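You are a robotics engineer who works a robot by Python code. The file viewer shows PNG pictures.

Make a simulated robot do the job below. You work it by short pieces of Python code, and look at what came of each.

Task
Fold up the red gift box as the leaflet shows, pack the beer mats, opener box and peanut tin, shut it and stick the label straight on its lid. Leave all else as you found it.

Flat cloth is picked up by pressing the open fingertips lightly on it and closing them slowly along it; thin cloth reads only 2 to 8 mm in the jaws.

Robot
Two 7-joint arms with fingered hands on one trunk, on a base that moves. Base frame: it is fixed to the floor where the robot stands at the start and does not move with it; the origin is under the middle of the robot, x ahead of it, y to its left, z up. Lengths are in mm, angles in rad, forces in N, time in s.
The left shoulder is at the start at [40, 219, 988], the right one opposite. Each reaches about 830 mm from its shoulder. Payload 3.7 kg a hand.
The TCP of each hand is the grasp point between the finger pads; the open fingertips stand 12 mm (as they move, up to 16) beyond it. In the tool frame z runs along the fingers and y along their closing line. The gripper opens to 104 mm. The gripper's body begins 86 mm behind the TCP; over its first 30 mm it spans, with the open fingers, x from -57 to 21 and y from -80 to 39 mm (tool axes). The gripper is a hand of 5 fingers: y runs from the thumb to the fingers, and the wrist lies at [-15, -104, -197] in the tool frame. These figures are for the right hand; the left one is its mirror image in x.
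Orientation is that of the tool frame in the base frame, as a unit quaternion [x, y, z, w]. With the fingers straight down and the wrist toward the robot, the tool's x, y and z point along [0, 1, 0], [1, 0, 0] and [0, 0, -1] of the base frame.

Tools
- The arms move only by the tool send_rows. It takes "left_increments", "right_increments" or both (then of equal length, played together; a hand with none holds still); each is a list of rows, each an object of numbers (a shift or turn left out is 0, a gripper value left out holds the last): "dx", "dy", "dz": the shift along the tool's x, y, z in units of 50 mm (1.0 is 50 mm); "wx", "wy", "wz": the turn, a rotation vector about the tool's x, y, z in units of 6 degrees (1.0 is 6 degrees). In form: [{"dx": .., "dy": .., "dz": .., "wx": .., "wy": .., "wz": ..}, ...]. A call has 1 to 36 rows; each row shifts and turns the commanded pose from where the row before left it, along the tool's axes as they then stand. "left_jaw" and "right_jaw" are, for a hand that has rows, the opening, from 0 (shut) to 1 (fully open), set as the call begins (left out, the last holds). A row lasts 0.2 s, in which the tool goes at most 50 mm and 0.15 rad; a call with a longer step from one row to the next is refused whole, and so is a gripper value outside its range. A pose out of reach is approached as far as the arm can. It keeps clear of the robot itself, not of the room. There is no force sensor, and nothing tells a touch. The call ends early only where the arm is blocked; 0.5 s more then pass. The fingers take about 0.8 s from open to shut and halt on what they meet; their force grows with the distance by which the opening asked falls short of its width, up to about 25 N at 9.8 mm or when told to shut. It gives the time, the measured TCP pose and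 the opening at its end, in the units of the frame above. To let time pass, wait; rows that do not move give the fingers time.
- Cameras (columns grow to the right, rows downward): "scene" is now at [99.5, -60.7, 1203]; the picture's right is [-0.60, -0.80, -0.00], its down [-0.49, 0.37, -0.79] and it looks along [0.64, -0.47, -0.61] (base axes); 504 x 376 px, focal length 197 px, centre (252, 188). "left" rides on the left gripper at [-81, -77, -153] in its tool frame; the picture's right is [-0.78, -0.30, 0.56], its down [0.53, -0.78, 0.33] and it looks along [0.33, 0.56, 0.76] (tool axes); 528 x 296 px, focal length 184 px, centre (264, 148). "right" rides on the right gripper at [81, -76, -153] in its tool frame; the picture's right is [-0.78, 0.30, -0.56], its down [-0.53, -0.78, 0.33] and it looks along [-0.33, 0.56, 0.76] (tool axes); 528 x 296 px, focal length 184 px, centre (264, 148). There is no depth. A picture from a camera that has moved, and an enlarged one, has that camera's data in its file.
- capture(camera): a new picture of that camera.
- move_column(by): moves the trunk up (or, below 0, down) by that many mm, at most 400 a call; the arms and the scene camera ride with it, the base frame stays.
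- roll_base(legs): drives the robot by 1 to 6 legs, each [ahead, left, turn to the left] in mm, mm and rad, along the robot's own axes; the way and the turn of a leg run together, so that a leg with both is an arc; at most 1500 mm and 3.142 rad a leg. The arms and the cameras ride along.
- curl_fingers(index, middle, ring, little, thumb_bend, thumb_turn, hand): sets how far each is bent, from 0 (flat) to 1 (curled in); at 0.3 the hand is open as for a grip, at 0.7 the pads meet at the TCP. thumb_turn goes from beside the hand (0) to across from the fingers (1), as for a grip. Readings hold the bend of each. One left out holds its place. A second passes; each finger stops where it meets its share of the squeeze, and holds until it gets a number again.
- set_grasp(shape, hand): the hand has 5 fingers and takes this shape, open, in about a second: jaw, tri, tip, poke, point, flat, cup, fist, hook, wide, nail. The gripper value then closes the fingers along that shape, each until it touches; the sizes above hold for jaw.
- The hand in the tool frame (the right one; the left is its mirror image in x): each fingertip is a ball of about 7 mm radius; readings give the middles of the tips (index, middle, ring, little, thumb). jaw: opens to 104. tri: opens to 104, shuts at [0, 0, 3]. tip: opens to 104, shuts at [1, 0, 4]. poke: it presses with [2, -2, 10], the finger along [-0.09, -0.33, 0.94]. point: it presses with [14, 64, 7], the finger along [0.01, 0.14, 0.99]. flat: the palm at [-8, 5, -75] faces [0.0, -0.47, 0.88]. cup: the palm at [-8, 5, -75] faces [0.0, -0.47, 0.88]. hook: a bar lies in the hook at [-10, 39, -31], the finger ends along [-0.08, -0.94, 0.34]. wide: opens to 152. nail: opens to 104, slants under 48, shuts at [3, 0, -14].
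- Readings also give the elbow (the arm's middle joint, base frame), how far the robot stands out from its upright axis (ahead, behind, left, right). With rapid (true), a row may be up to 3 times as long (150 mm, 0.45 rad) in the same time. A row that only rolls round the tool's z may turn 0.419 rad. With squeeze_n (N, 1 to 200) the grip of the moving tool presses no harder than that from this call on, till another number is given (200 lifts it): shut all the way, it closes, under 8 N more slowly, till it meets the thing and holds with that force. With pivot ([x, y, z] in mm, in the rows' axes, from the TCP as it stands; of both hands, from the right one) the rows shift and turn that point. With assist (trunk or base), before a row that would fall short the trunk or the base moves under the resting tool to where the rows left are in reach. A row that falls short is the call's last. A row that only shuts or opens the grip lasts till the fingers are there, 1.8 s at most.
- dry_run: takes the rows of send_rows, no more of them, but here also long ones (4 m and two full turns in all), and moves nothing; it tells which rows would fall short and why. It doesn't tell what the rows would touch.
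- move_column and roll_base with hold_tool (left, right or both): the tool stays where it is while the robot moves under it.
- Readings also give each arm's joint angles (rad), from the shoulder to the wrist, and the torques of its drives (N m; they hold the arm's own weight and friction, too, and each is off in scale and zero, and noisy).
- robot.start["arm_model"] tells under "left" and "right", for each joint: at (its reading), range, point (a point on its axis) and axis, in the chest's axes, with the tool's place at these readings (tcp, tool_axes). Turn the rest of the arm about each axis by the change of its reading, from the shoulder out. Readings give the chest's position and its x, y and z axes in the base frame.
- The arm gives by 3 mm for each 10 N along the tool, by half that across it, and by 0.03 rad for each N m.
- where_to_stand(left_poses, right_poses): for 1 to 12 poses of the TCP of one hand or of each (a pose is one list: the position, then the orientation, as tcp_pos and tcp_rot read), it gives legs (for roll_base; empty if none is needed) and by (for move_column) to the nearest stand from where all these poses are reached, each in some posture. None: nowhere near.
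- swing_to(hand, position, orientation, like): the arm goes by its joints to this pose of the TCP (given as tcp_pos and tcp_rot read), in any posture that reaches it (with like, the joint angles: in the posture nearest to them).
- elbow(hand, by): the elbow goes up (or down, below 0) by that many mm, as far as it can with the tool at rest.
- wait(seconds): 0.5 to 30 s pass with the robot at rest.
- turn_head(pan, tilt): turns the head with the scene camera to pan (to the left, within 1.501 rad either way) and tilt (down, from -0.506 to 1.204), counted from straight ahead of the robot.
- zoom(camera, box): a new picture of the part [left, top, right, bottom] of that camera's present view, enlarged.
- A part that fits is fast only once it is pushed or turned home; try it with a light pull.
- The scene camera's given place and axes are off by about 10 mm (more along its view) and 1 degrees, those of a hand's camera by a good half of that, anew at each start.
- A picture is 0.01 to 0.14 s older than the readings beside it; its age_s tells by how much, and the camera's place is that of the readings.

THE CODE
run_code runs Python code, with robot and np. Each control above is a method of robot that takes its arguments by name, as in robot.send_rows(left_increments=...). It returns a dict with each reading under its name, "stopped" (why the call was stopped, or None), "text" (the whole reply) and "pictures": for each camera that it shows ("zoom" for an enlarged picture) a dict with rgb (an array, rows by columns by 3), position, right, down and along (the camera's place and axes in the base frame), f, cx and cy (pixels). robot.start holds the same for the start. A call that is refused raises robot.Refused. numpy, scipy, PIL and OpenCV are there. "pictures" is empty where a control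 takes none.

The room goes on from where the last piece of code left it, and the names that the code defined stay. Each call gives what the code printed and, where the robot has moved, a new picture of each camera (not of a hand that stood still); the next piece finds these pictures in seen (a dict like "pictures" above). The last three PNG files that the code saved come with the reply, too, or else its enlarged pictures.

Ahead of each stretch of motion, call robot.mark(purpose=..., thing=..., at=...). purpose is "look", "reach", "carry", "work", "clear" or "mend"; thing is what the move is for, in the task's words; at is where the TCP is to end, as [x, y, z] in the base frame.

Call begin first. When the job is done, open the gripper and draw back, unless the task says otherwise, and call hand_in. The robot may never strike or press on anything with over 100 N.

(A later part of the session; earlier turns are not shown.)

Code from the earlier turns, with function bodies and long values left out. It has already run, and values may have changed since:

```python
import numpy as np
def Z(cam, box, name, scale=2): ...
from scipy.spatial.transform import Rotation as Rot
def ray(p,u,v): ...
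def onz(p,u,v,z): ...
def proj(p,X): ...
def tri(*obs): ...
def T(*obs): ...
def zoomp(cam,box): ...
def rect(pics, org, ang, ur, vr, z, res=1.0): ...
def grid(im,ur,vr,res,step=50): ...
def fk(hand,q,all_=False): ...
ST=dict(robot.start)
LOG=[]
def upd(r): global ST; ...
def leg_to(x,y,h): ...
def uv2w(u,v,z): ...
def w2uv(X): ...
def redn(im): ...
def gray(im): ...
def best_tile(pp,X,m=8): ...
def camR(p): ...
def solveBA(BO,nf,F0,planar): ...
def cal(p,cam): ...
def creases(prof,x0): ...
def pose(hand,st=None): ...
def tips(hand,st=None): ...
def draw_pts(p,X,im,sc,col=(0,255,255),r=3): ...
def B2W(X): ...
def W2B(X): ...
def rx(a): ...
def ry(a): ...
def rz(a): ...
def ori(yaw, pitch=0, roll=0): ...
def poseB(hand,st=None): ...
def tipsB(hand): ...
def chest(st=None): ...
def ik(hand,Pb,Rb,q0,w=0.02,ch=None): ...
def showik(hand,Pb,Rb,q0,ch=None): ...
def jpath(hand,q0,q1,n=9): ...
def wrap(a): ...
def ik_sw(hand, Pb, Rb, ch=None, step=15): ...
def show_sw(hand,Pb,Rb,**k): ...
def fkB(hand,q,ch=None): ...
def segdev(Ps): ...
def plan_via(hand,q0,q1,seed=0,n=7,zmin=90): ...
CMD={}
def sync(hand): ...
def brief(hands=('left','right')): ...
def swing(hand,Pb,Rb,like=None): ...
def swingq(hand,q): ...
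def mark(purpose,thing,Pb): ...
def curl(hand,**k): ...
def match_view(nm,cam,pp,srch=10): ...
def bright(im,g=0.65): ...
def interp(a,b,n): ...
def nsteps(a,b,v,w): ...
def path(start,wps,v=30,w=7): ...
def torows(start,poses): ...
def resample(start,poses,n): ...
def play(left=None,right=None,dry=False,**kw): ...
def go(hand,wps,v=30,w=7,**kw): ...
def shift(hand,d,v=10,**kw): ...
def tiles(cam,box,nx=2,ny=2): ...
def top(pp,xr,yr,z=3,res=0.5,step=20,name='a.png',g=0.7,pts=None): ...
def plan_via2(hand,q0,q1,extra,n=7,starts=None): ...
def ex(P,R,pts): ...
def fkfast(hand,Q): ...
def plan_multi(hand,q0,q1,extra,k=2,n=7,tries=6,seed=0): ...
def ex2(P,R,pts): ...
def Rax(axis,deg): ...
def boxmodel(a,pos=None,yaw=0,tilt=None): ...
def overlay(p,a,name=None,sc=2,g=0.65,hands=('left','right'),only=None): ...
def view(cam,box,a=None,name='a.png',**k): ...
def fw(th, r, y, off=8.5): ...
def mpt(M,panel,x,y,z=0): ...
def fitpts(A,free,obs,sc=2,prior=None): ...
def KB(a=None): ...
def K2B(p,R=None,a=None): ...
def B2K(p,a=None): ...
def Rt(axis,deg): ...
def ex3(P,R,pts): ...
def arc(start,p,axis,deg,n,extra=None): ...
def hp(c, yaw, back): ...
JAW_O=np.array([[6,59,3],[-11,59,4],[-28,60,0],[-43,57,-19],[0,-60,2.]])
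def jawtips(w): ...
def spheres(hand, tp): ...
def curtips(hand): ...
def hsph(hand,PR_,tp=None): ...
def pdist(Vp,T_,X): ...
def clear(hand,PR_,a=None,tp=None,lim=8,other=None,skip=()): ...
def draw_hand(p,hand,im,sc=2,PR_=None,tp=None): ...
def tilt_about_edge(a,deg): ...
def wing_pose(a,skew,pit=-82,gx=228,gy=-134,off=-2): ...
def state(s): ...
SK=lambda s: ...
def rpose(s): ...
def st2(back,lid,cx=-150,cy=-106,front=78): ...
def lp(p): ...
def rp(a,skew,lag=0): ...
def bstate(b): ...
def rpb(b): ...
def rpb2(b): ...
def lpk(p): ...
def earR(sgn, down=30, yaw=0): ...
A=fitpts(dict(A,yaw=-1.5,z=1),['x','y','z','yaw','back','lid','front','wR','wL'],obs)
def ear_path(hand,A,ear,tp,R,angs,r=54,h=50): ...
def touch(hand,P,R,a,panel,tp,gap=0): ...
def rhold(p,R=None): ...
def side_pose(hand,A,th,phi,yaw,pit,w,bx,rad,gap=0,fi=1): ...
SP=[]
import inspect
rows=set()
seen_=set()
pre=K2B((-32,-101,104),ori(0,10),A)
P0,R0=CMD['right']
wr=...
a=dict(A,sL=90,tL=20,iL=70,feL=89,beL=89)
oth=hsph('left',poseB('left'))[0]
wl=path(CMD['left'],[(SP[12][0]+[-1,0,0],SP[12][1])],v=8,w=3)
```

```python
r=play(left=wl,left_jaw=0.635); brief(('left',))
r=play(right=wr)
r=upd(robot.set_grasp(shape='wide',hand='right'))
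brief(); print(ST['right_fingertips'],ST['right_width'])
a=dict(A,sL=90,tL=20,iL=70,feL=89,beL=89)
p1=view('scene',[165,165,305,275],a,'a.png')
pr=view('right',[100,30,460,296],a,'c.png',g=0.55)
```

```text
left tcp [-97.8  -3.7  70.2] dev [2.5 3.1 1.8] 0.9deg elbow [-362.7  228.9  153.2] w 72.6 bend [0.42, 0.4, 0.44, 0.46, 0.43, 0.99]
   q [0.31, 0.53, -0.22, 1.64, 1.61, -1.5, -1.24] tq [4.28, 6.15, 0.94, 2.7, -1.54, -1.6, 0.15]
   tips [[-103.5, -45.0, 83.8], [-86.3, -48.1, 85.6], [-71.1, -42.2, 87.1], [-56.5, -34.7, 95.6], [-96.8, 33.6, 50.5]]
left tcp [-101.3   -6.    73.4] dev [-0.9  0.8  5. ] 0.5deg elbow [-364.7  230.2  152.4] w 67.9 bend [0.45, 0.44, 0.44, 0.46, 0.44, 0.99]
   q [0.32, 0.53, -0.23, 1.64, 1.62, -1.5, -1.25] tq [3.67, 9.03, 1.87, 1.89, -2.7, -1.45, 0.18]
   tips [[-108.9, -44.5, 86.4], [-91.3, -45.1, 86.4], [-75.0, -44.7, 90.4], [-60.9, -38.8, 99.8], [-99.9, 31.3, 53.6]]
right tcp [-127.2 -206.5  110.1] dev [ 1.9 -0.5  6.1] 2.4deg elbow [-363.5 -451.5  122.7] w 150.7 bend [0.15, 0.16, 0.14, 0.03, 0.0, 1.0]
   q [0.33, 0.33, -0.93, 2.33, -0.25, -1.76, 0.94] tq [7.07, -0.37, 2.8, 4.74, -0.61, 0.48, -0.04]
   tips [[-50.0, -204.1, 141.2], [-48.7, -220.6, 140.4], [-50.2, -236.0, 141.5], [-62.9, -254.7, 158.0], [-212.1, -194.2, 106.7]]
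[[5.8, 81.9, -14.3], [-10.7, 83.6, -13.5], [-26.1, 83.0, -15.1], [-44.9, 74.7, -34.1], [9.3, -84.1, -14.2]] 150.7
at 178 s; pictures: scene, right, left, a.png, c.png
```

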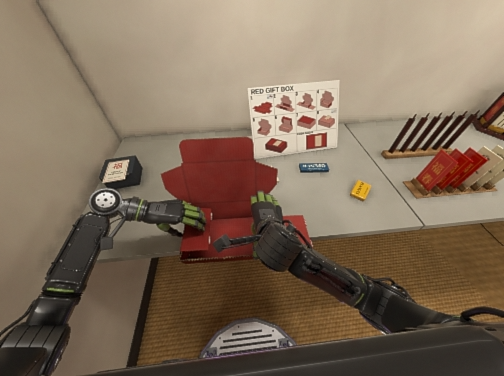

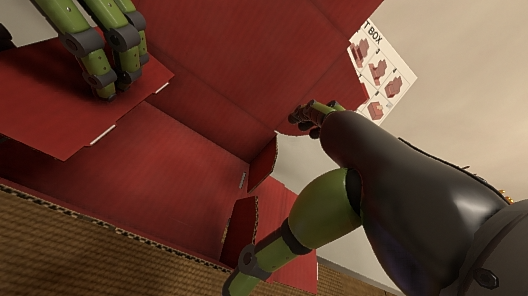

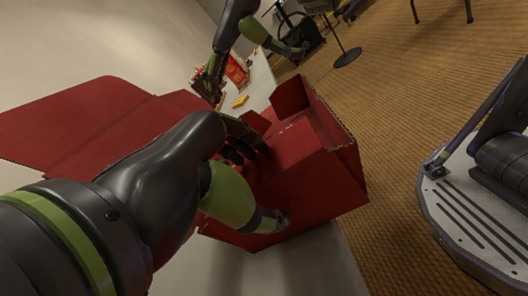

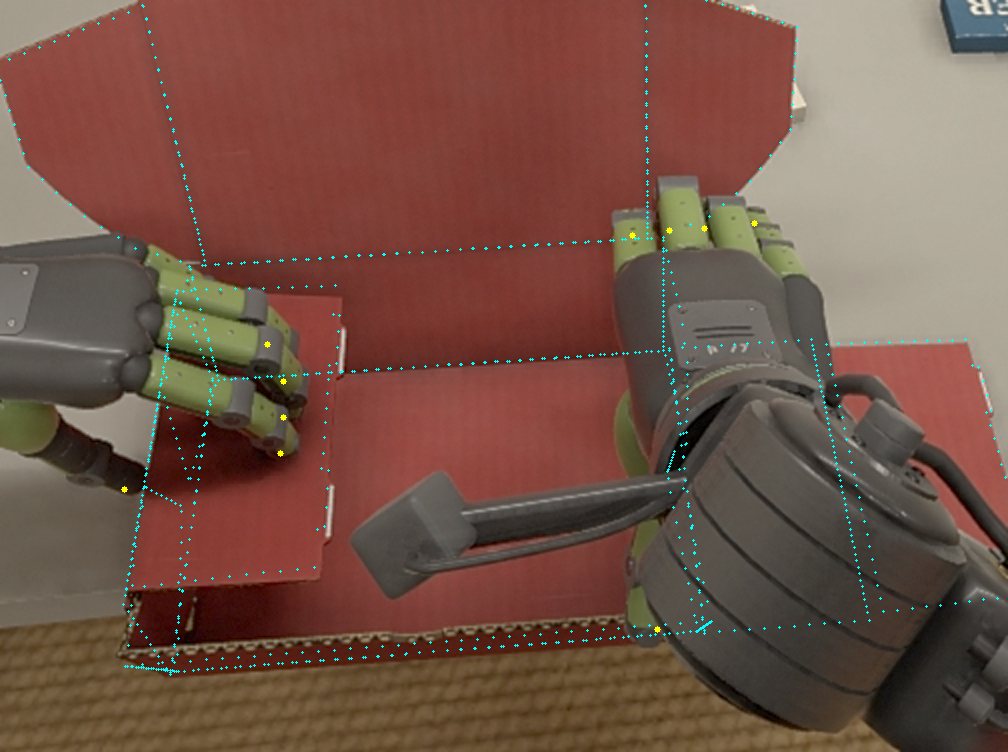

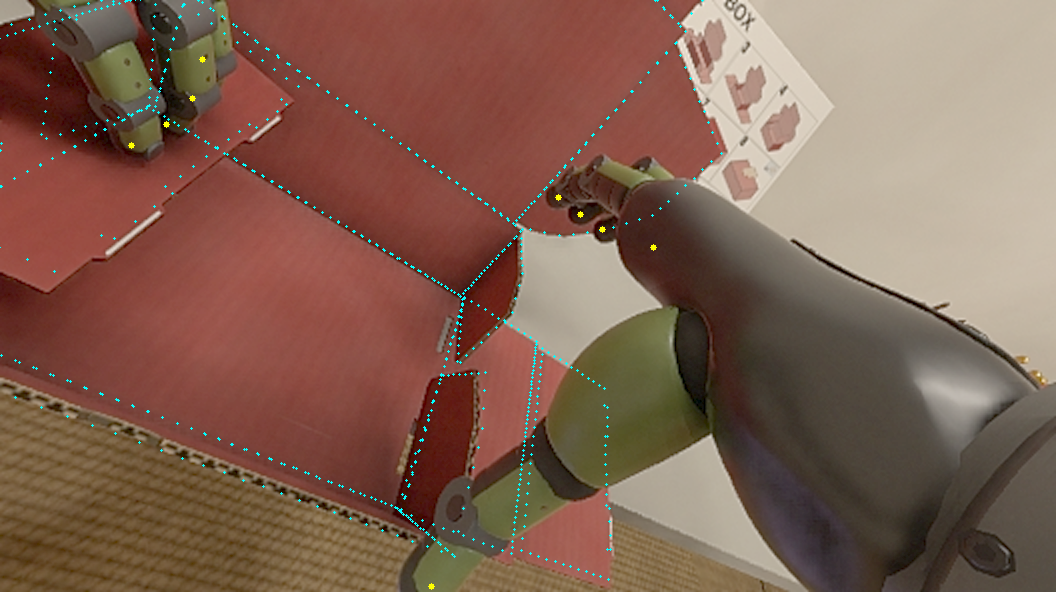

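```python
obs=[(p1,'iL',-70.5,278,319,578),(p1,'iL',70.5,278,341,298),(p1,'front',-152,116.5,120,655),(p1,'front',-76,116.5,172,675),(p1,'wR',272,-176,795,28),(p1,'wR',218,-176,791,128),(p1,'wL',218,176,25,162),(p1,'iR',70.5,-278,968,342),
(pr,'iL',-70.5,278,48,289),(pr,'iL',70.5,278,291,101),(pr,'back',153,-116.5,521,229),(pr,'base',76,-116.5,461,298),(pr,'beR',148,-163,518,287),(pr,'beR',136,-188.5,509,316),(pr,'feR',-135,-188.5,475,372)]
a=fitpts(dict(A,sL=90,tL=20,iL=70,feL=89,beL=89),['x','y','yaw','front','back','iL','beR','feR'],obs)
overlay(pr,a,'c.png'); 
print([j['range'] for j in robot.start['arm_model']['right']['joints']] if 'joints' in robot.start['arm_model']['right'] else robot.start['arm_model']['right'].keys())
```

```text
{'x': -94.7, 'y': -105.4, 'yaw': -2.5, 'front': 73.9, 'back': 76.1, 'iL': 77.4, 'beR': 87.8, 'feR': 98.9} res [2.3, 2.3, 1.5, 2.0, 1.3, 1.7, 2.6, 1.7, 1.0, 0.5, 1.7, 0.7, 8.3, 2.0, 2.1]
dict_keys(['at', 'range', 'point', 'axis', 'slides', 'tcp', 'tool_axes'])
at 178 s; pictures: c.png
```

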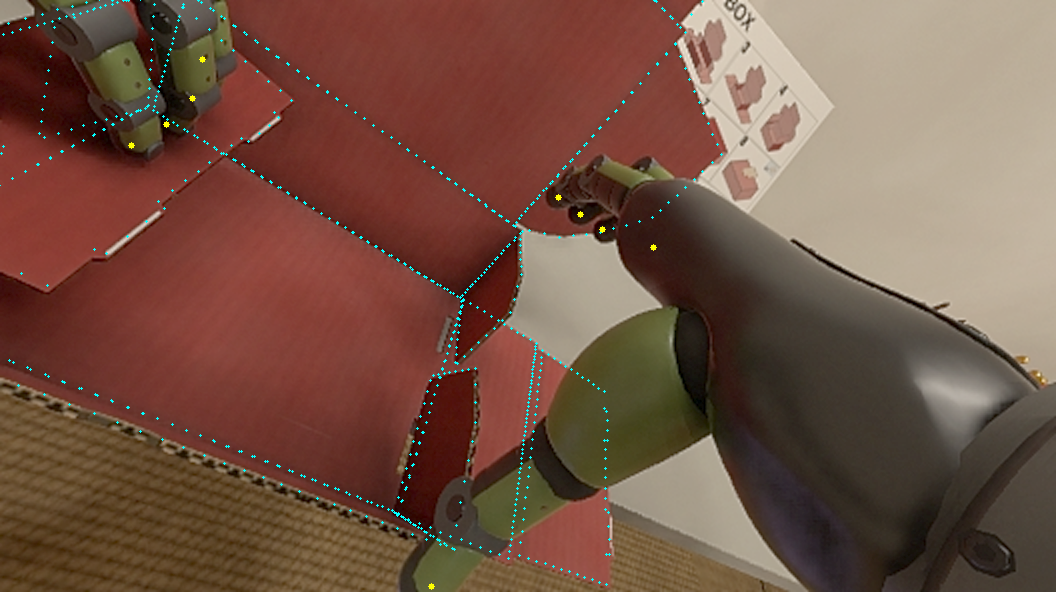

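```python
A.update(x=-94.7,y=-105.4,yaw=-2.5,front=73,back=76.1,beR=87.8,feR=98.9)
a=dict(A,sL=90,tL=20,iL=77,feL=89,beL=89)
pr=view('right',[225,110,325,215],None,'c.png',g=0.5)
print(robot.start['arm_model']['right']['range'])
im=overlay(pr,a,'b.png',g=0.5)
```

```text
[[-1.15192, 2.96706], [-0.40143, 2.56563], [-2.56563, 2.56563], [0.03491, 2.51327], [-2.86234, 2.86234], [-2.00713, 2.00713], [-3.00197, 3.00197]]
at 178 s; pictures: c.png, b.png
```

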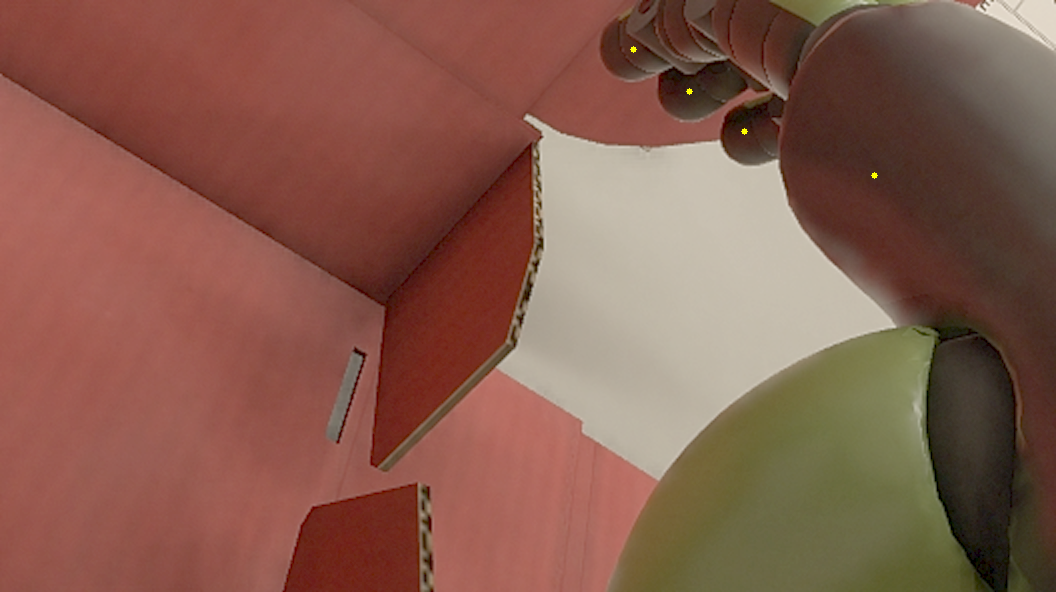

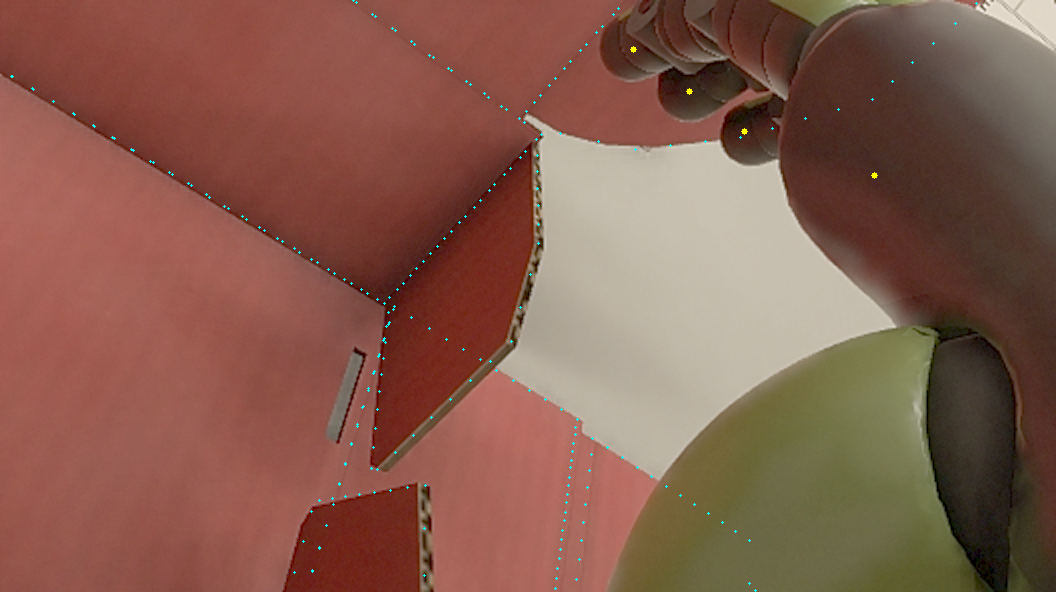

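```python
for L in LOG[-4:]: print(L['time'],L['right_tcp_pos'],L['right_tcp_rot'],L['chest position'],L['right_joint angles'])
WO=np.array(ST['right_fingertips'],float)
def widetips(w):
    s=(w-104)/(150.7-104); return JAW_O+(WO-JAW_O)*s+np.array([0,0,4*s*(1-s)*1.5])
def span_pose(back,w,pit,v=40,yaw=-3,dz=0,dx=0):
    a=dict(A,back=back); R=rz(A['yaw'])@ori(yaw,pit); tp=widetips(w)
    X=mpt(boxmodel(a),'beR',76+71.4,-(116.5+v))+[dx,0,7+dz]
    return X-R@tp[1],R,tp
oth=hsph('left',poseB('left'))[0]
for back,front,w,pit,dz,dx in [(76.1,73,150.7,10,25,-14),(76.1,73,150.7,10,10,-8),(76.1,73,150.7,10,0,0),(81,79,137,10,0,0),(85.5,85,123,10,0,0),(90,90,110,10,0,0)]:
    P,R,tp=span_pose(back,w,pit,dz=dz,dx=dx); a=dict(A,back=back,front=front)
    print(w,P.round(1),'thumb',B2K(P+R@tp[4],a=A).round(1) if False else (KB(A)[0].T@(P+R@tp[4]-KB(A)[1])).round(1),clear('right',(P,R),a,tp,lim=6,other=oth))
W1=[span_pose(76.1,150.7,10,dz=25,dx=-14)[:2],span_pose(76.1,150.7,10,dz=10,dx=-8)[:2],span_pose(76.1,150.7,10,dz=6,dx=0)[:2]]
play(right=path(CMD['right'],W1,v=15),dry=True)
```

```text
173.1 [404.0, -302.9, 793.2] [0.62, 0.784, -0.023, -0.017] [72.8, -166.1, 1188.7] [0.347, 0.396, -0.944, 2.084, 0.257, -1.405, 0.499]
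174.2 [401.3, -302.0, 790.5] [0.618, 0.785, -0.032, -0.023] [72.4, -164.5, 1189.3] [0.351, 0.393, -0.946, 2.073, 0.269, -1.417, 0.496]
177.2 [412.2, -351.1, 889.9] [0.822, 0.56, 0.068, 0.08] [71.3, -166.7, 1189.1] [0.33, 0.326, -0.93, 2.328, -0.246, -1.763, 0.935]
178.1 [412.0, -351.0, 890.1] [0.822, 0.56, 0.068, 0.08] [71.1, -166.6, 1189.1] [0.33, 0.326, -0.93, 2.33, -0.246, -1.763, 0.937]
150.7 [-138.1 -207.4   86.1] thumb [-123.6  -90.    85.5] {}
150.7 [-132.1 -207.4   71.1] thumb [-117.6  -89.8   70.5] {}
150.7 [-124.1 -207.4   61.1] thumb [-109.6  -89.4   60.5] {'front:thumb': 0, 'beR:middle_tip': -3}
137 [-124.8 -207.6   66.5] thumb [-102.5  -92.8   61.2] {'front:thumb_tip': 6, 'front:thumb': 1, 'beR:middle_tip': -3}
123 [-124.4 -207.8   70.7] thumb [-94.3 -96.2  61.7] {'front:thumb_tip': 4, 'front:thumb': 2, 'beR:middle_tip': -3}
110 [-124.2 -208.1   73. ] thumb [-86.8 -99.4  61.5] {'front:thumb_tip': 2, 'front:thumb': 2, 'beR:middle_tip': -3}
every row is in reach
right fingertips at the last pose, as now bent (base frame): [[489.0, -382.0, 883.0], [484.0, -398.0, 882.0], [475.0, -412.0, 883.0], [458.0, -424.0, 900.0], [344.0, -310.0, 849.0]]
at 178 s; pictures: scene
```

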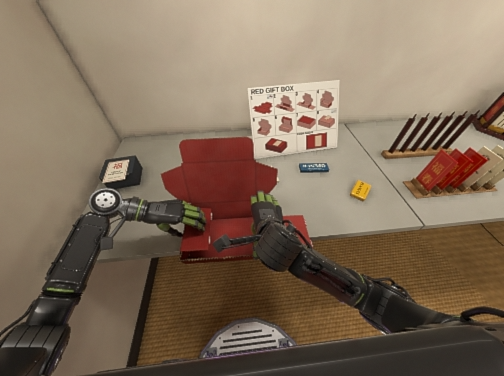

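```python
sync('right')
mark('mend','front and back walls of the gift box',W1[-1][0])
r=go('right',[(W1[0][0],W1[0][1],20),(W1[1][0],W1[1][1],15),(W1[2][0],W1[2][1],10)])
brief()
a=dict(A,sL=90,tL=20,iL=77,feL=89,beL=89)
pr=view('right',[245,80,345,160],a,'a.png',g=0.5)
pl=view('left',[200,20,380,150],a,'b.png',g=0.5)
print([(KB(A)[0].T@(t-KB(A)[1])).round(1).tolist() for t in tipsB('right')])
```

```text
left tcp [-100.9   -5.4   73.4] dev [-0.6  1.4  5. ] 0.8deg elbow [-364.7  230.2  152.4] w 67.4 bend [0.44, 0.46, 0.44, 0.46, 0.44, 0.99]
   q [0.32, 0.53, -0.23, 1.64, 1.62, -1.5, -1.24] tq [3.38, 8.41, 1.48, 2.42, -2.45, -1.86, 0.2]
   tips [[-108.3, -44.1, 86.3], [-90.9, -42.8, 85.6], [-74.4, -44.0, 90.3], [-60.4, -38.1, 99.8], [-99.7, 31.9, 53.7]]
right tcp [-124.3 -208.8   67.3] dev [-0.2 -1.4  0.2] 0.4deg elbow [-376.3 -450.4  119.5] w 152.0 bend [0.14, 0.16, 0.13, 0.0, 0.0, 1.0]
   q [0.28, 0.31, -0.95, 2.22, -0.3, -1.71, 0.99] tq [6.99, -0.67, 2.79, 3.43, -0.69, 0.49, 0.0]
   tips [[-45.8, -210.5, 95.1], [-46.3, -227.3, 95.2], [-48.8, -243.1, 97.8], [-58.1, -260.9, 118.8], [-208.8, -202.2, 67.9]]
[[53.5, -102.8, 95.1], [53.7, -119.7, 95.2], [51.8, -135.6, 97.8], [43.3, -153.8, 118.8], [-109.7, -101.6, 67.9]]
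at 180 s; pictures: scene, right, a.png, b.png
```

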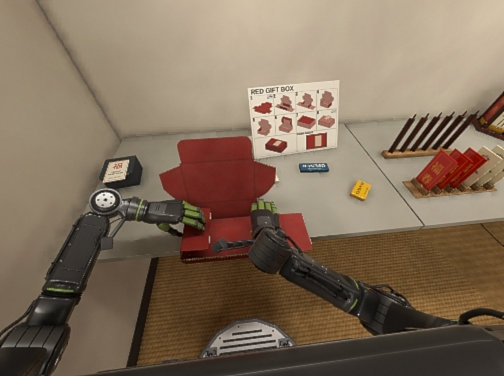

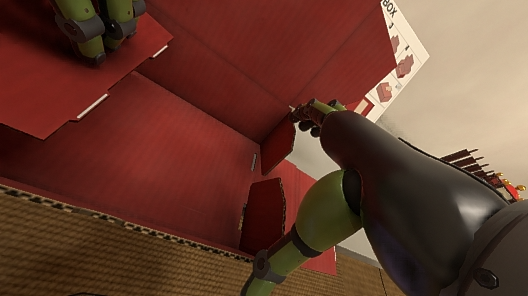

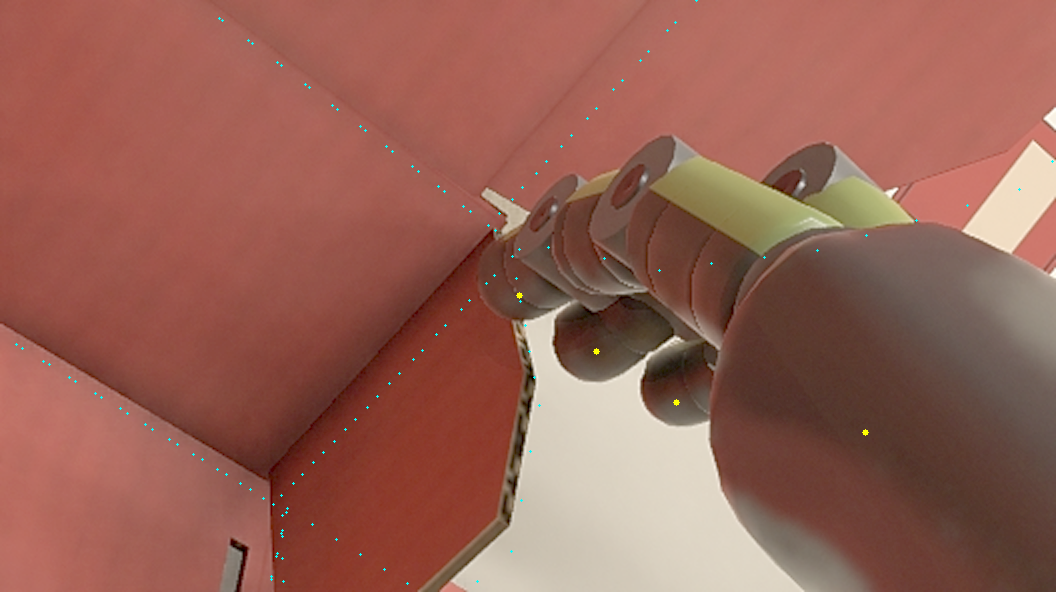

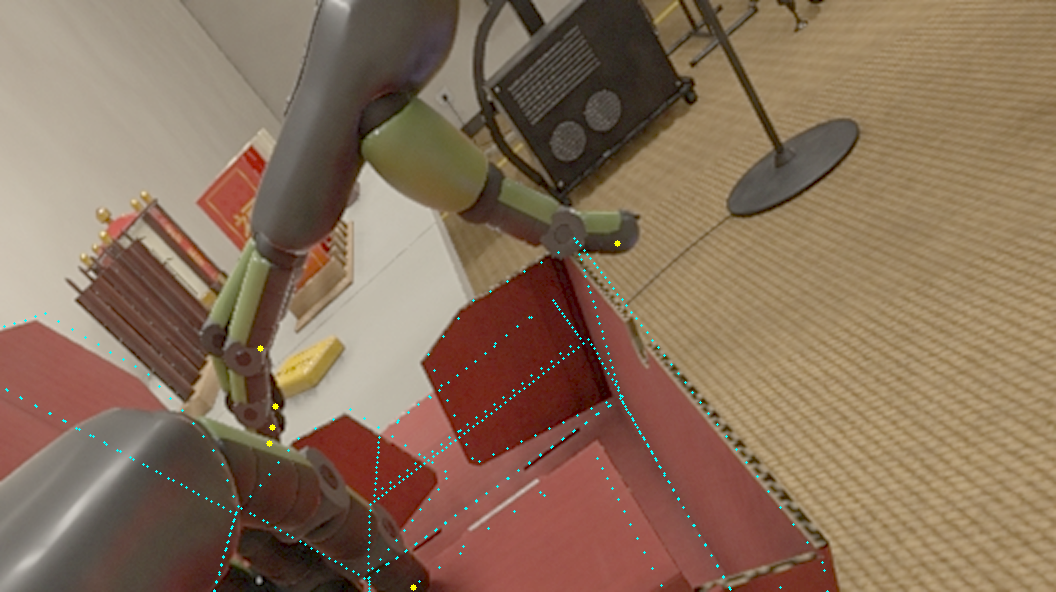

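```python
pr=view('right',[100,40,400,296],None,'a.png',g=0.55)
pl=view('left',[250,30,390,220],None,'b.png',g=0.55)
p1=view('scene',[155,130,325,275],None,'c.png')
```

```text
at 180 s; pictures: a.png, b.png, c.png
```

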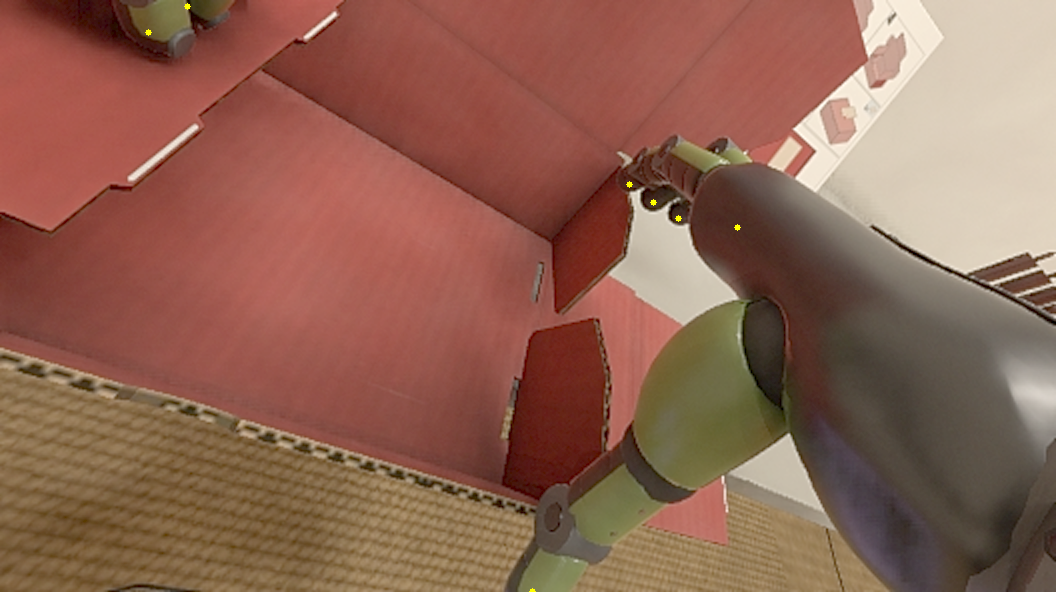

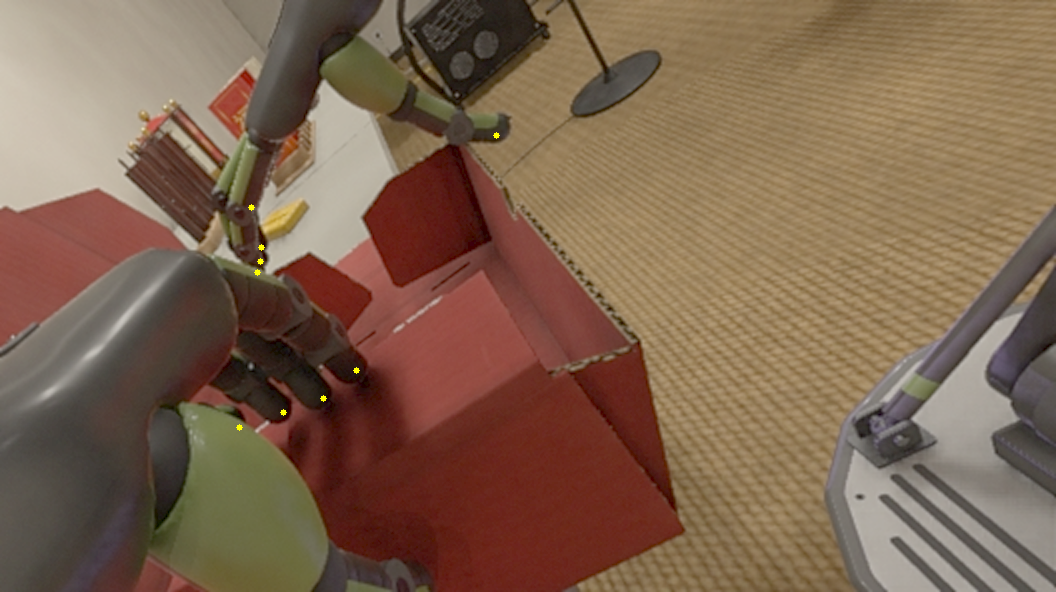

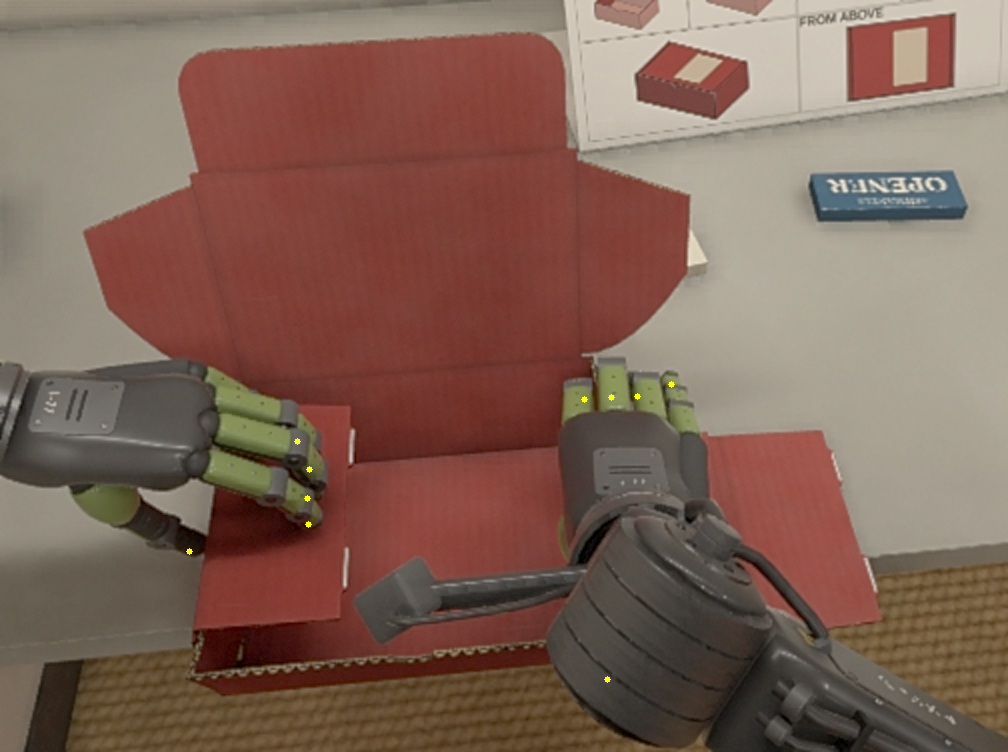

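```python
obs=[(p1,'iL',-70.5,278,339,618),(p1,'iL',70.5,278,350,406),(p1,'front',-152,116.5,192,676),(p1,'front',-76,116.5,222,694),(p1,'wR',272,-176,690,196),(p1,'wR',218,-176,686,278),(p1,'wL',218,176,108,306),(p1,'wL',272,176,85,233),(p1,'iR',70.5,-278,823,431),(p1,'iR',-70.5,-278,878,620),
(pr,'iL',-70.5,278,50,230),(pr,'base',76,-116.5,552,240),(pr,'beR',136,-188.5,626,254),(pr,'beR',79,-187,558,312),(pr,'feR',-135,-188.5,597,319),(pr,'iR',-70.5,-278,727,544),
(pl,'front',-152,116.5,638,343),(pl,'sL',-77,120,683,530),(pl,'front',-152,-116.5,459,143),(pl,'feR',-135,-188.5,364,216)]
a=fitpts(dict(A,sL=90,tL=20,iL=77,feL=89,beL=89),['x','y','yaw','front','back','iL','beR','feR'],obs)
overlay(pr,a,'a.png'); overlay(pl,a,'b.png')
Rk,tk=KB(a); toK=lambda P,a=None:(KB(a or A)[0].T@(np.array(P)-KB(a or A)[1]))
print([toK(t,a).round(1).tolist() for t in tipsB('right')])
```

```text
{'x': -92.8, 'y': -104.5, 'yaw': -0.9, 'front': 73.3, 'back': 75.7, 'iL': 76.9, 'beR': 87.7, 'feR': 99.8} res [1.7, 2.2, 3.7, 5.4, 0.9, 3.5, 3.2, 0.4, 1.6, 1.9, 1.4, 2.1, 0.1, 2.3, 0.5, 2.1, 1.1, 2.7, 3.4, 2.5]
[[48.7, -105.2, 95.1], [48.4, -122.0, 95.2], [46.1, -137.9, 97.8], [37.1, -155.8, 118.8], [-114.4, -99.5, 67.9]]
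at 180 s; pictures: a.png, b.png
```

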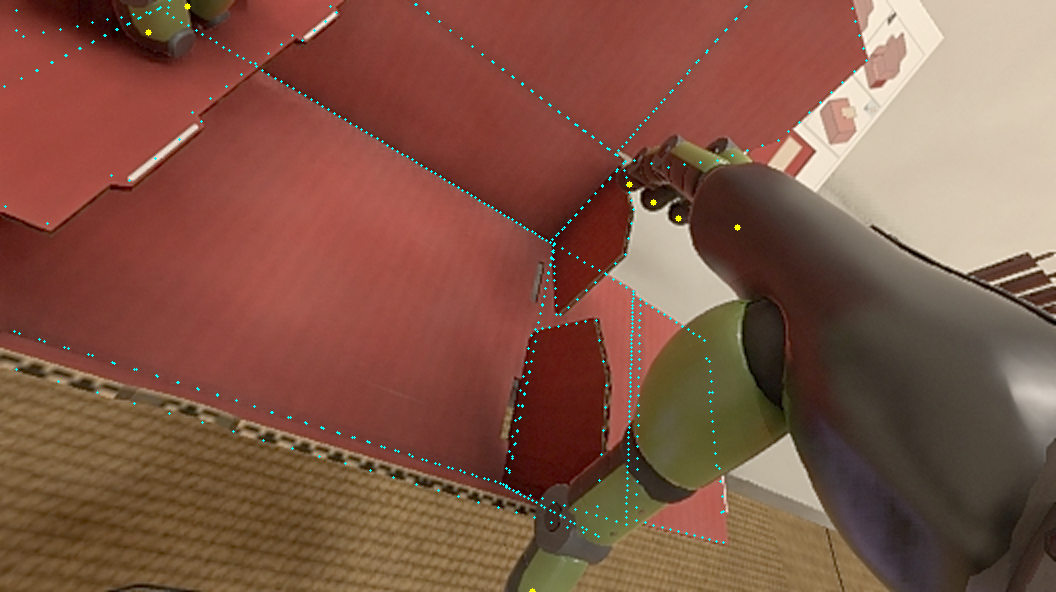

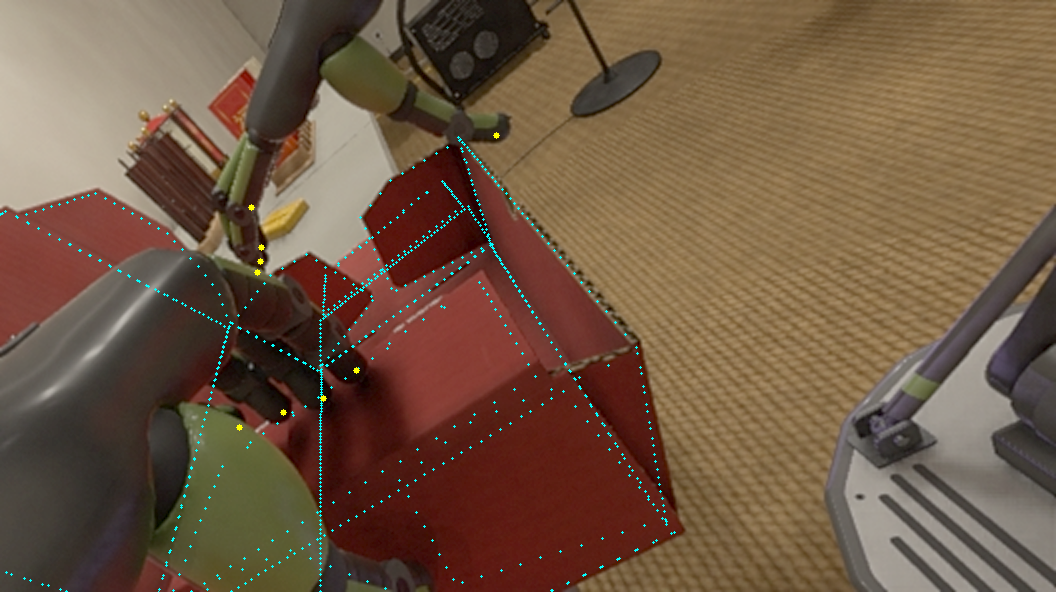

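```python
A.update(x=-92.8,y=-104.5,yaw=-0.9,front=73.3,back=75.7,beR=87.7,feR=99.8)
WO=np.array(ST['right_fingertips'],float)
P,R,tp=span_pose(75.7,151.5,6.2,v=44.5,yaw=-4.5,dz=-4)
print(P,CMD['right'][0],[toK(P+R@t).round(1).tolist() for t in tp])
P=P+[0,0.7,0]
mark('mend','back ear of the gift box',P)
r=go('right',[(P+[0,0,6],R),(P,R)],v=6,w=4)
brief(('right',))
print([toK(t).round(1).tolist() for t in tipsB('right')])
a=dict(A,sL=90,tL=20,iL=77,feL=89,beL=89)
pr=view('right',[235,80,335,170],a,'a.png',g=0.5)
pl=view('left',[220,20,380,130],a,'b.png',g=0.5)
```

```text
[-124.1 -205.    62.6] [-124.1 -207.4   67.1] [[50.7, -101.5, 86.1], [50.5, -118.3, 86.2], [48.4, -134.1, 88.8], [40.7, -152.3, 110.3], [-114.5, -95.8, 68.7]]
right tcp [-125.6 -205.7   65.3] dev [-1.5 -1.5  2.7] 0.4deg elbow [-371.  -438.9  118.4] w 151.7 bend [0.14, 0.15, 0.13, 0.0, 0.0, 1.0]
   q [0.29, 0.29, -0.91, 2.19, -0.23, -1.74, 0.97] tq [6.24, -0.77, 2.13, 2.48, -0.33, 0.37, 0.03]
   tips [[-45.5, -208.0, 88.1], [-45.2, -224.6, 88.7], [-48.6, -240.7, 90.7], [-56.6, -258.6, 112.2], [-210.2, -197.4, 71.0]]
[[48.9, -102.8, 88.1], [49.5, -119.4, 88.7], [46.4, -135.5, 90.7], [38.6, -153.5, 112.2], [-115.9, -94.7, 71.0]]
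at 180 s; pictures: scene, right, a.png, b.png
```

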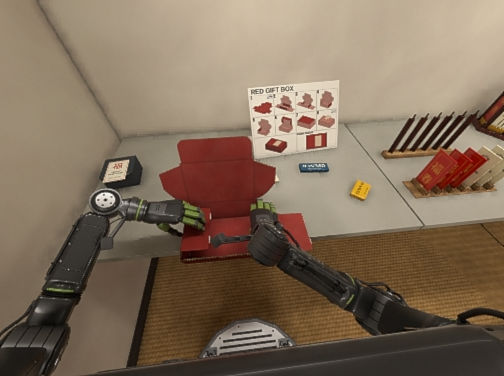

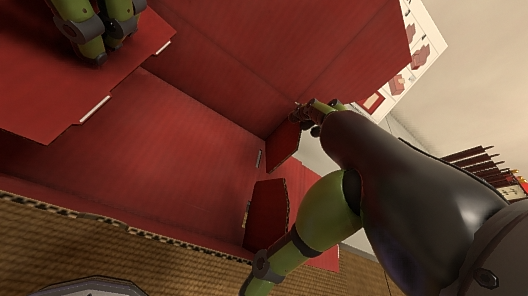

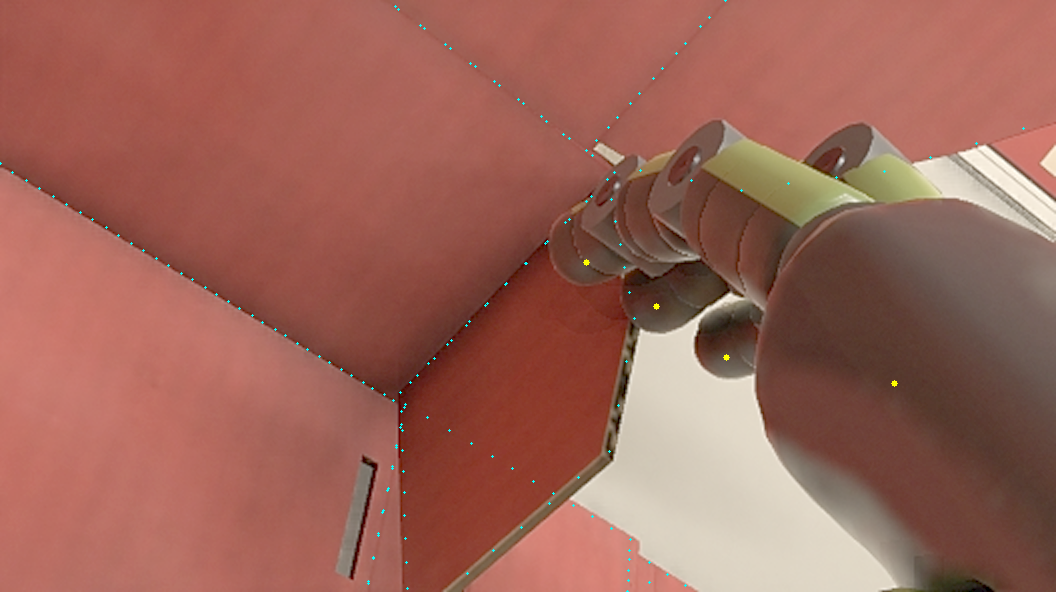

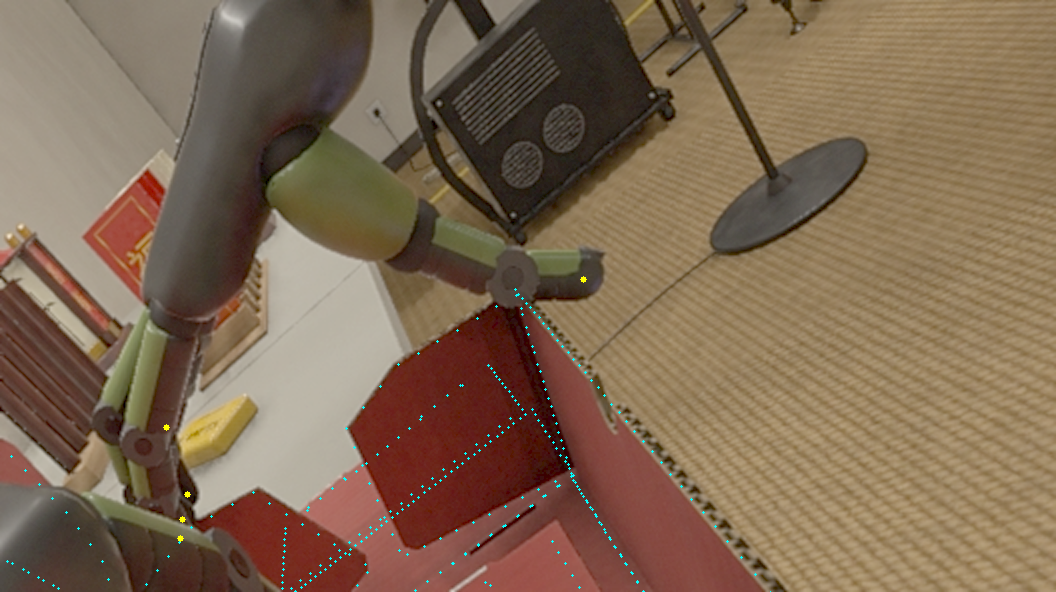

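```python
P,R,tp=span_pose(81,135,7,v=45,yaw=-4.5,dz=-6); P=P+[0,1.2,0]
print(P,[toK(P+R@t).round(1).tolist() for t in tp])
mark('mend','front and back walls of the gift box',P)
r=play(right=[(P,R),(P,R)],right_jaw=135/152,squeeze_n=12)
brief()
print([toK(t).round(1).tolist() for t in tipsB('right')])
a=dict(A,sL=90,tL=20,iL=77,feL=89,beL=89,back=81,front=80)
pr=view('right',[225,80,345,190],a,'a.png',g=0.5)
pl=view('left',[220,20,380,200],a,'b.png',g=0.5)
```

```text
[-124.1 -204.4   65.7] [[43.3, -100.2, 81.9], [42.7, -117.1, 81.6], [41.0, -133.4, 84.7], [33.5, -150.2, 105.1], [-105.5, -95.4, 64.3]]
left tcp [-101.    -5.4   72.6] dev [-0.6  1.4  4.2] 0.8deg elbow [-362.5  231.8  150.6] w 67.7 bend [0.44, 0.45, 0.44, 0.46, 0.44, 0.99]
   q [0.32, 0.53, -0.23, 1.64, 1.61, -1.5, -1.24] tq [3.6, 7.96, 1.71, 2.38, -2.21, -1.78, 0.14]
   tips [[-108.3, -44.0, 85.5], [-91.0, -42.7, 84.8], [-74.4, -43.9, 89.5], [-60.5, -38.5, 99.3], [-99.8, 32.0, 52.9]]
right tcp [-124.  -203.3   66.6] dev [0.1 1.1 0.9] 0.5deg elbow [-371.8 -439.   116.7] w 144.4 bend [0.22, 0.17, 0.2, 0.11, 0.0, 1.0]
   q [0.29, 0.29, -0.92, 2.2, -0.25, -1.74, 0.97] tq [6.15, -0.63, 2.55, 3.23, -0.4, 0.24, -0.03]
   tips [[-52.1, -204.4, 81.4], [-45.8, -222.1, 87.4], [-53.0, -238.0, 84.9], [-62.3, -254.0, 105.7], [-207.8, -196.1, 71.4]]
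[[42.2, -99.3, 81.4], [48.9, -116.8, 87.4], [41.9, -132.9, 84.9], [32.8, -149.0, 105.7], [-113.6, -93.4, 71.4]]
at 181 s; pictures: scene, right, a.png, b.png
```

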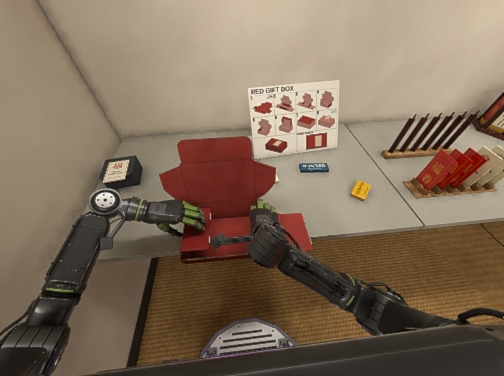

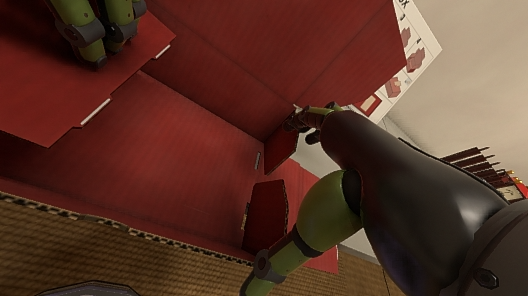

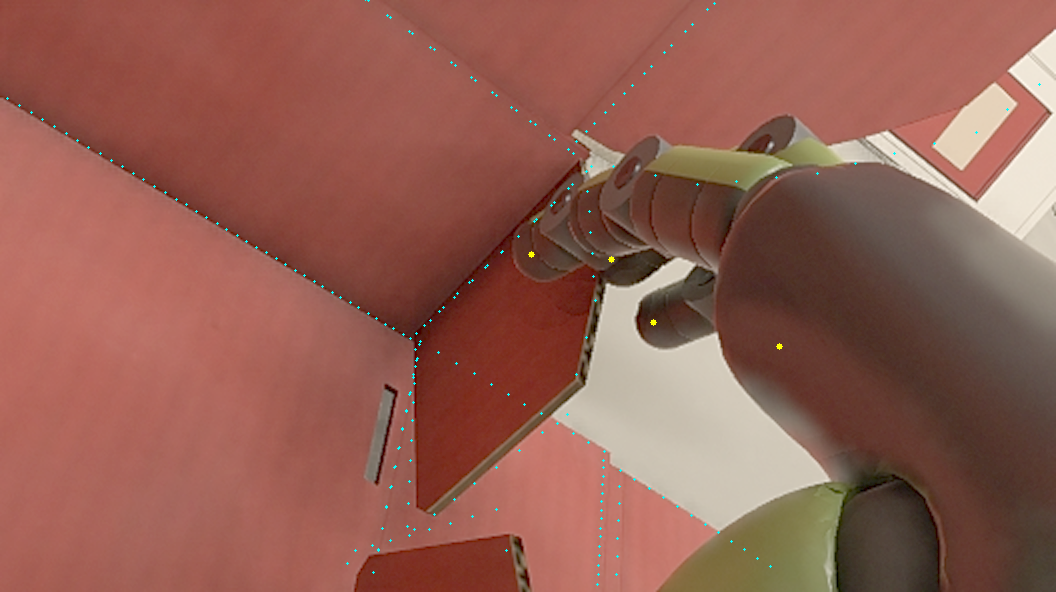

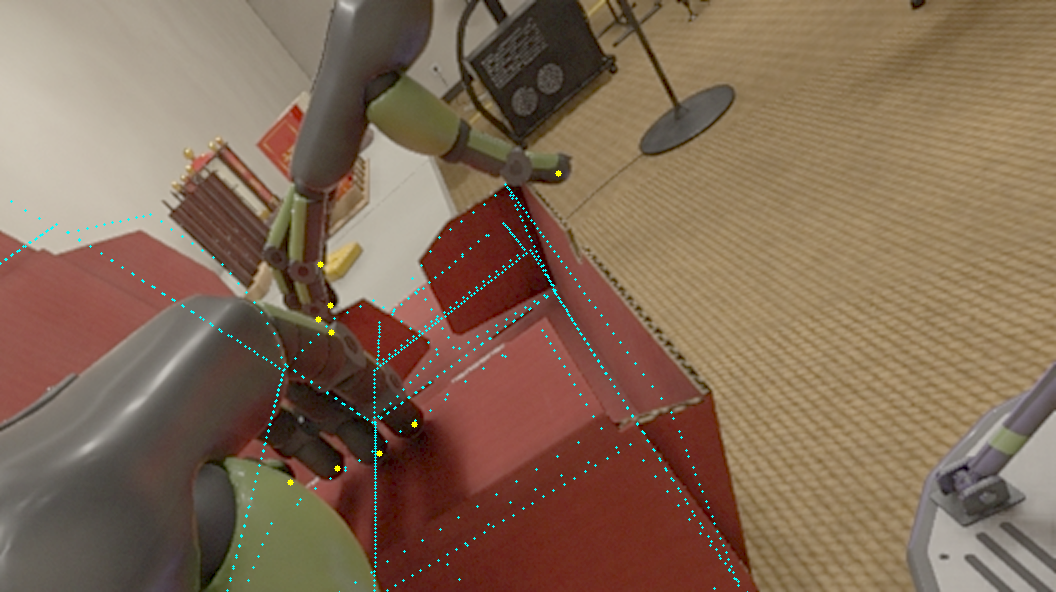

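```python
A0=dict(A)
sl=side_pose('left',A,90,82,90,33,66,-4,53,0)
print(sl[0],CMD['left'][0])
P,R,tp=span_pose(84,124,7,v=45,yaw=-4.5,dz=-7); P=P+[0,0.3,0]
mark('mend','front and back walls of the gift box',P)
r=go('left',[(sl[0],sl[1])],v=8,w=5)
r=play(right=[(P,R)]*4,right_jaw=124/152,squeeze_n=200)
brief()
print([toK(t).round(1).tolist() for t in tipsB('right')])
a=dict(A,sL=90,tL=20,iL=60,feL=89,beL=89,back=84,front=82)
pr=view('right',[225,80,345,190],a,'a.png',g=0.5)
pl=view('left',[220,20,380,200],a,'b.png',g=0.5)
```

```text
[-106.2   -3.3   84.4] [-100.4   -6.8   68.4]
left tcp [-107.5    0.2   82. ] dev [-1.2  3.5 -2.4] 1.4deg elbow [-374.8  230.5  147. ] w 67.9 bend [0.44, 0.44, 0.44, 0.45, 0.44, 0.99]
   q [0.26, 0.52, -0.15, 1.62, 1.73, -1.51, -1.3] tq [8.33, 5.2, 4.11, 5.4, 0.94, 0.39, 0.17]
   tips [[-114.0, -36.5, 100.0], [-96.2, -36.4, 99.8], [-80.1, -35.3, 103.5], [-65.1, -28.3, 113.2], [-107.2, 34.6, 57.6]]
right tcp [-123.1 -205.3   68.7] dev [-0.1  0.4  0.7] 0.4deg elbow [-369.  -440.1  115.7] w 140.6 bend [0.24, 0.2, 0.23, 0.17, 0.0, 1.0]
   q [0.3, 0.29, -0.91, 2.2, -0.24, -1.74, 0.97] tq [5.94, -0.1, 2.06, 3.16, -0.37, 0.26, -0.01]
   tips [[-54.6, -206.2, 82.0], [-47.1, -223.7, 86.5], [-57.5, -239.6, 82.6], [-63.8, -254.9, 103.6], [-202.3, -197.1, 70.3]]
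[[39.7, -101.1, 82.0], [47.5, -118.4, 86.5], [37.4, -134.5, 82.6], [31.3, -149.9, 103.6], [-108.0, -94.3, 70.3]]
at 184 s; pictures: scene, right, left, a.png, b.png
```

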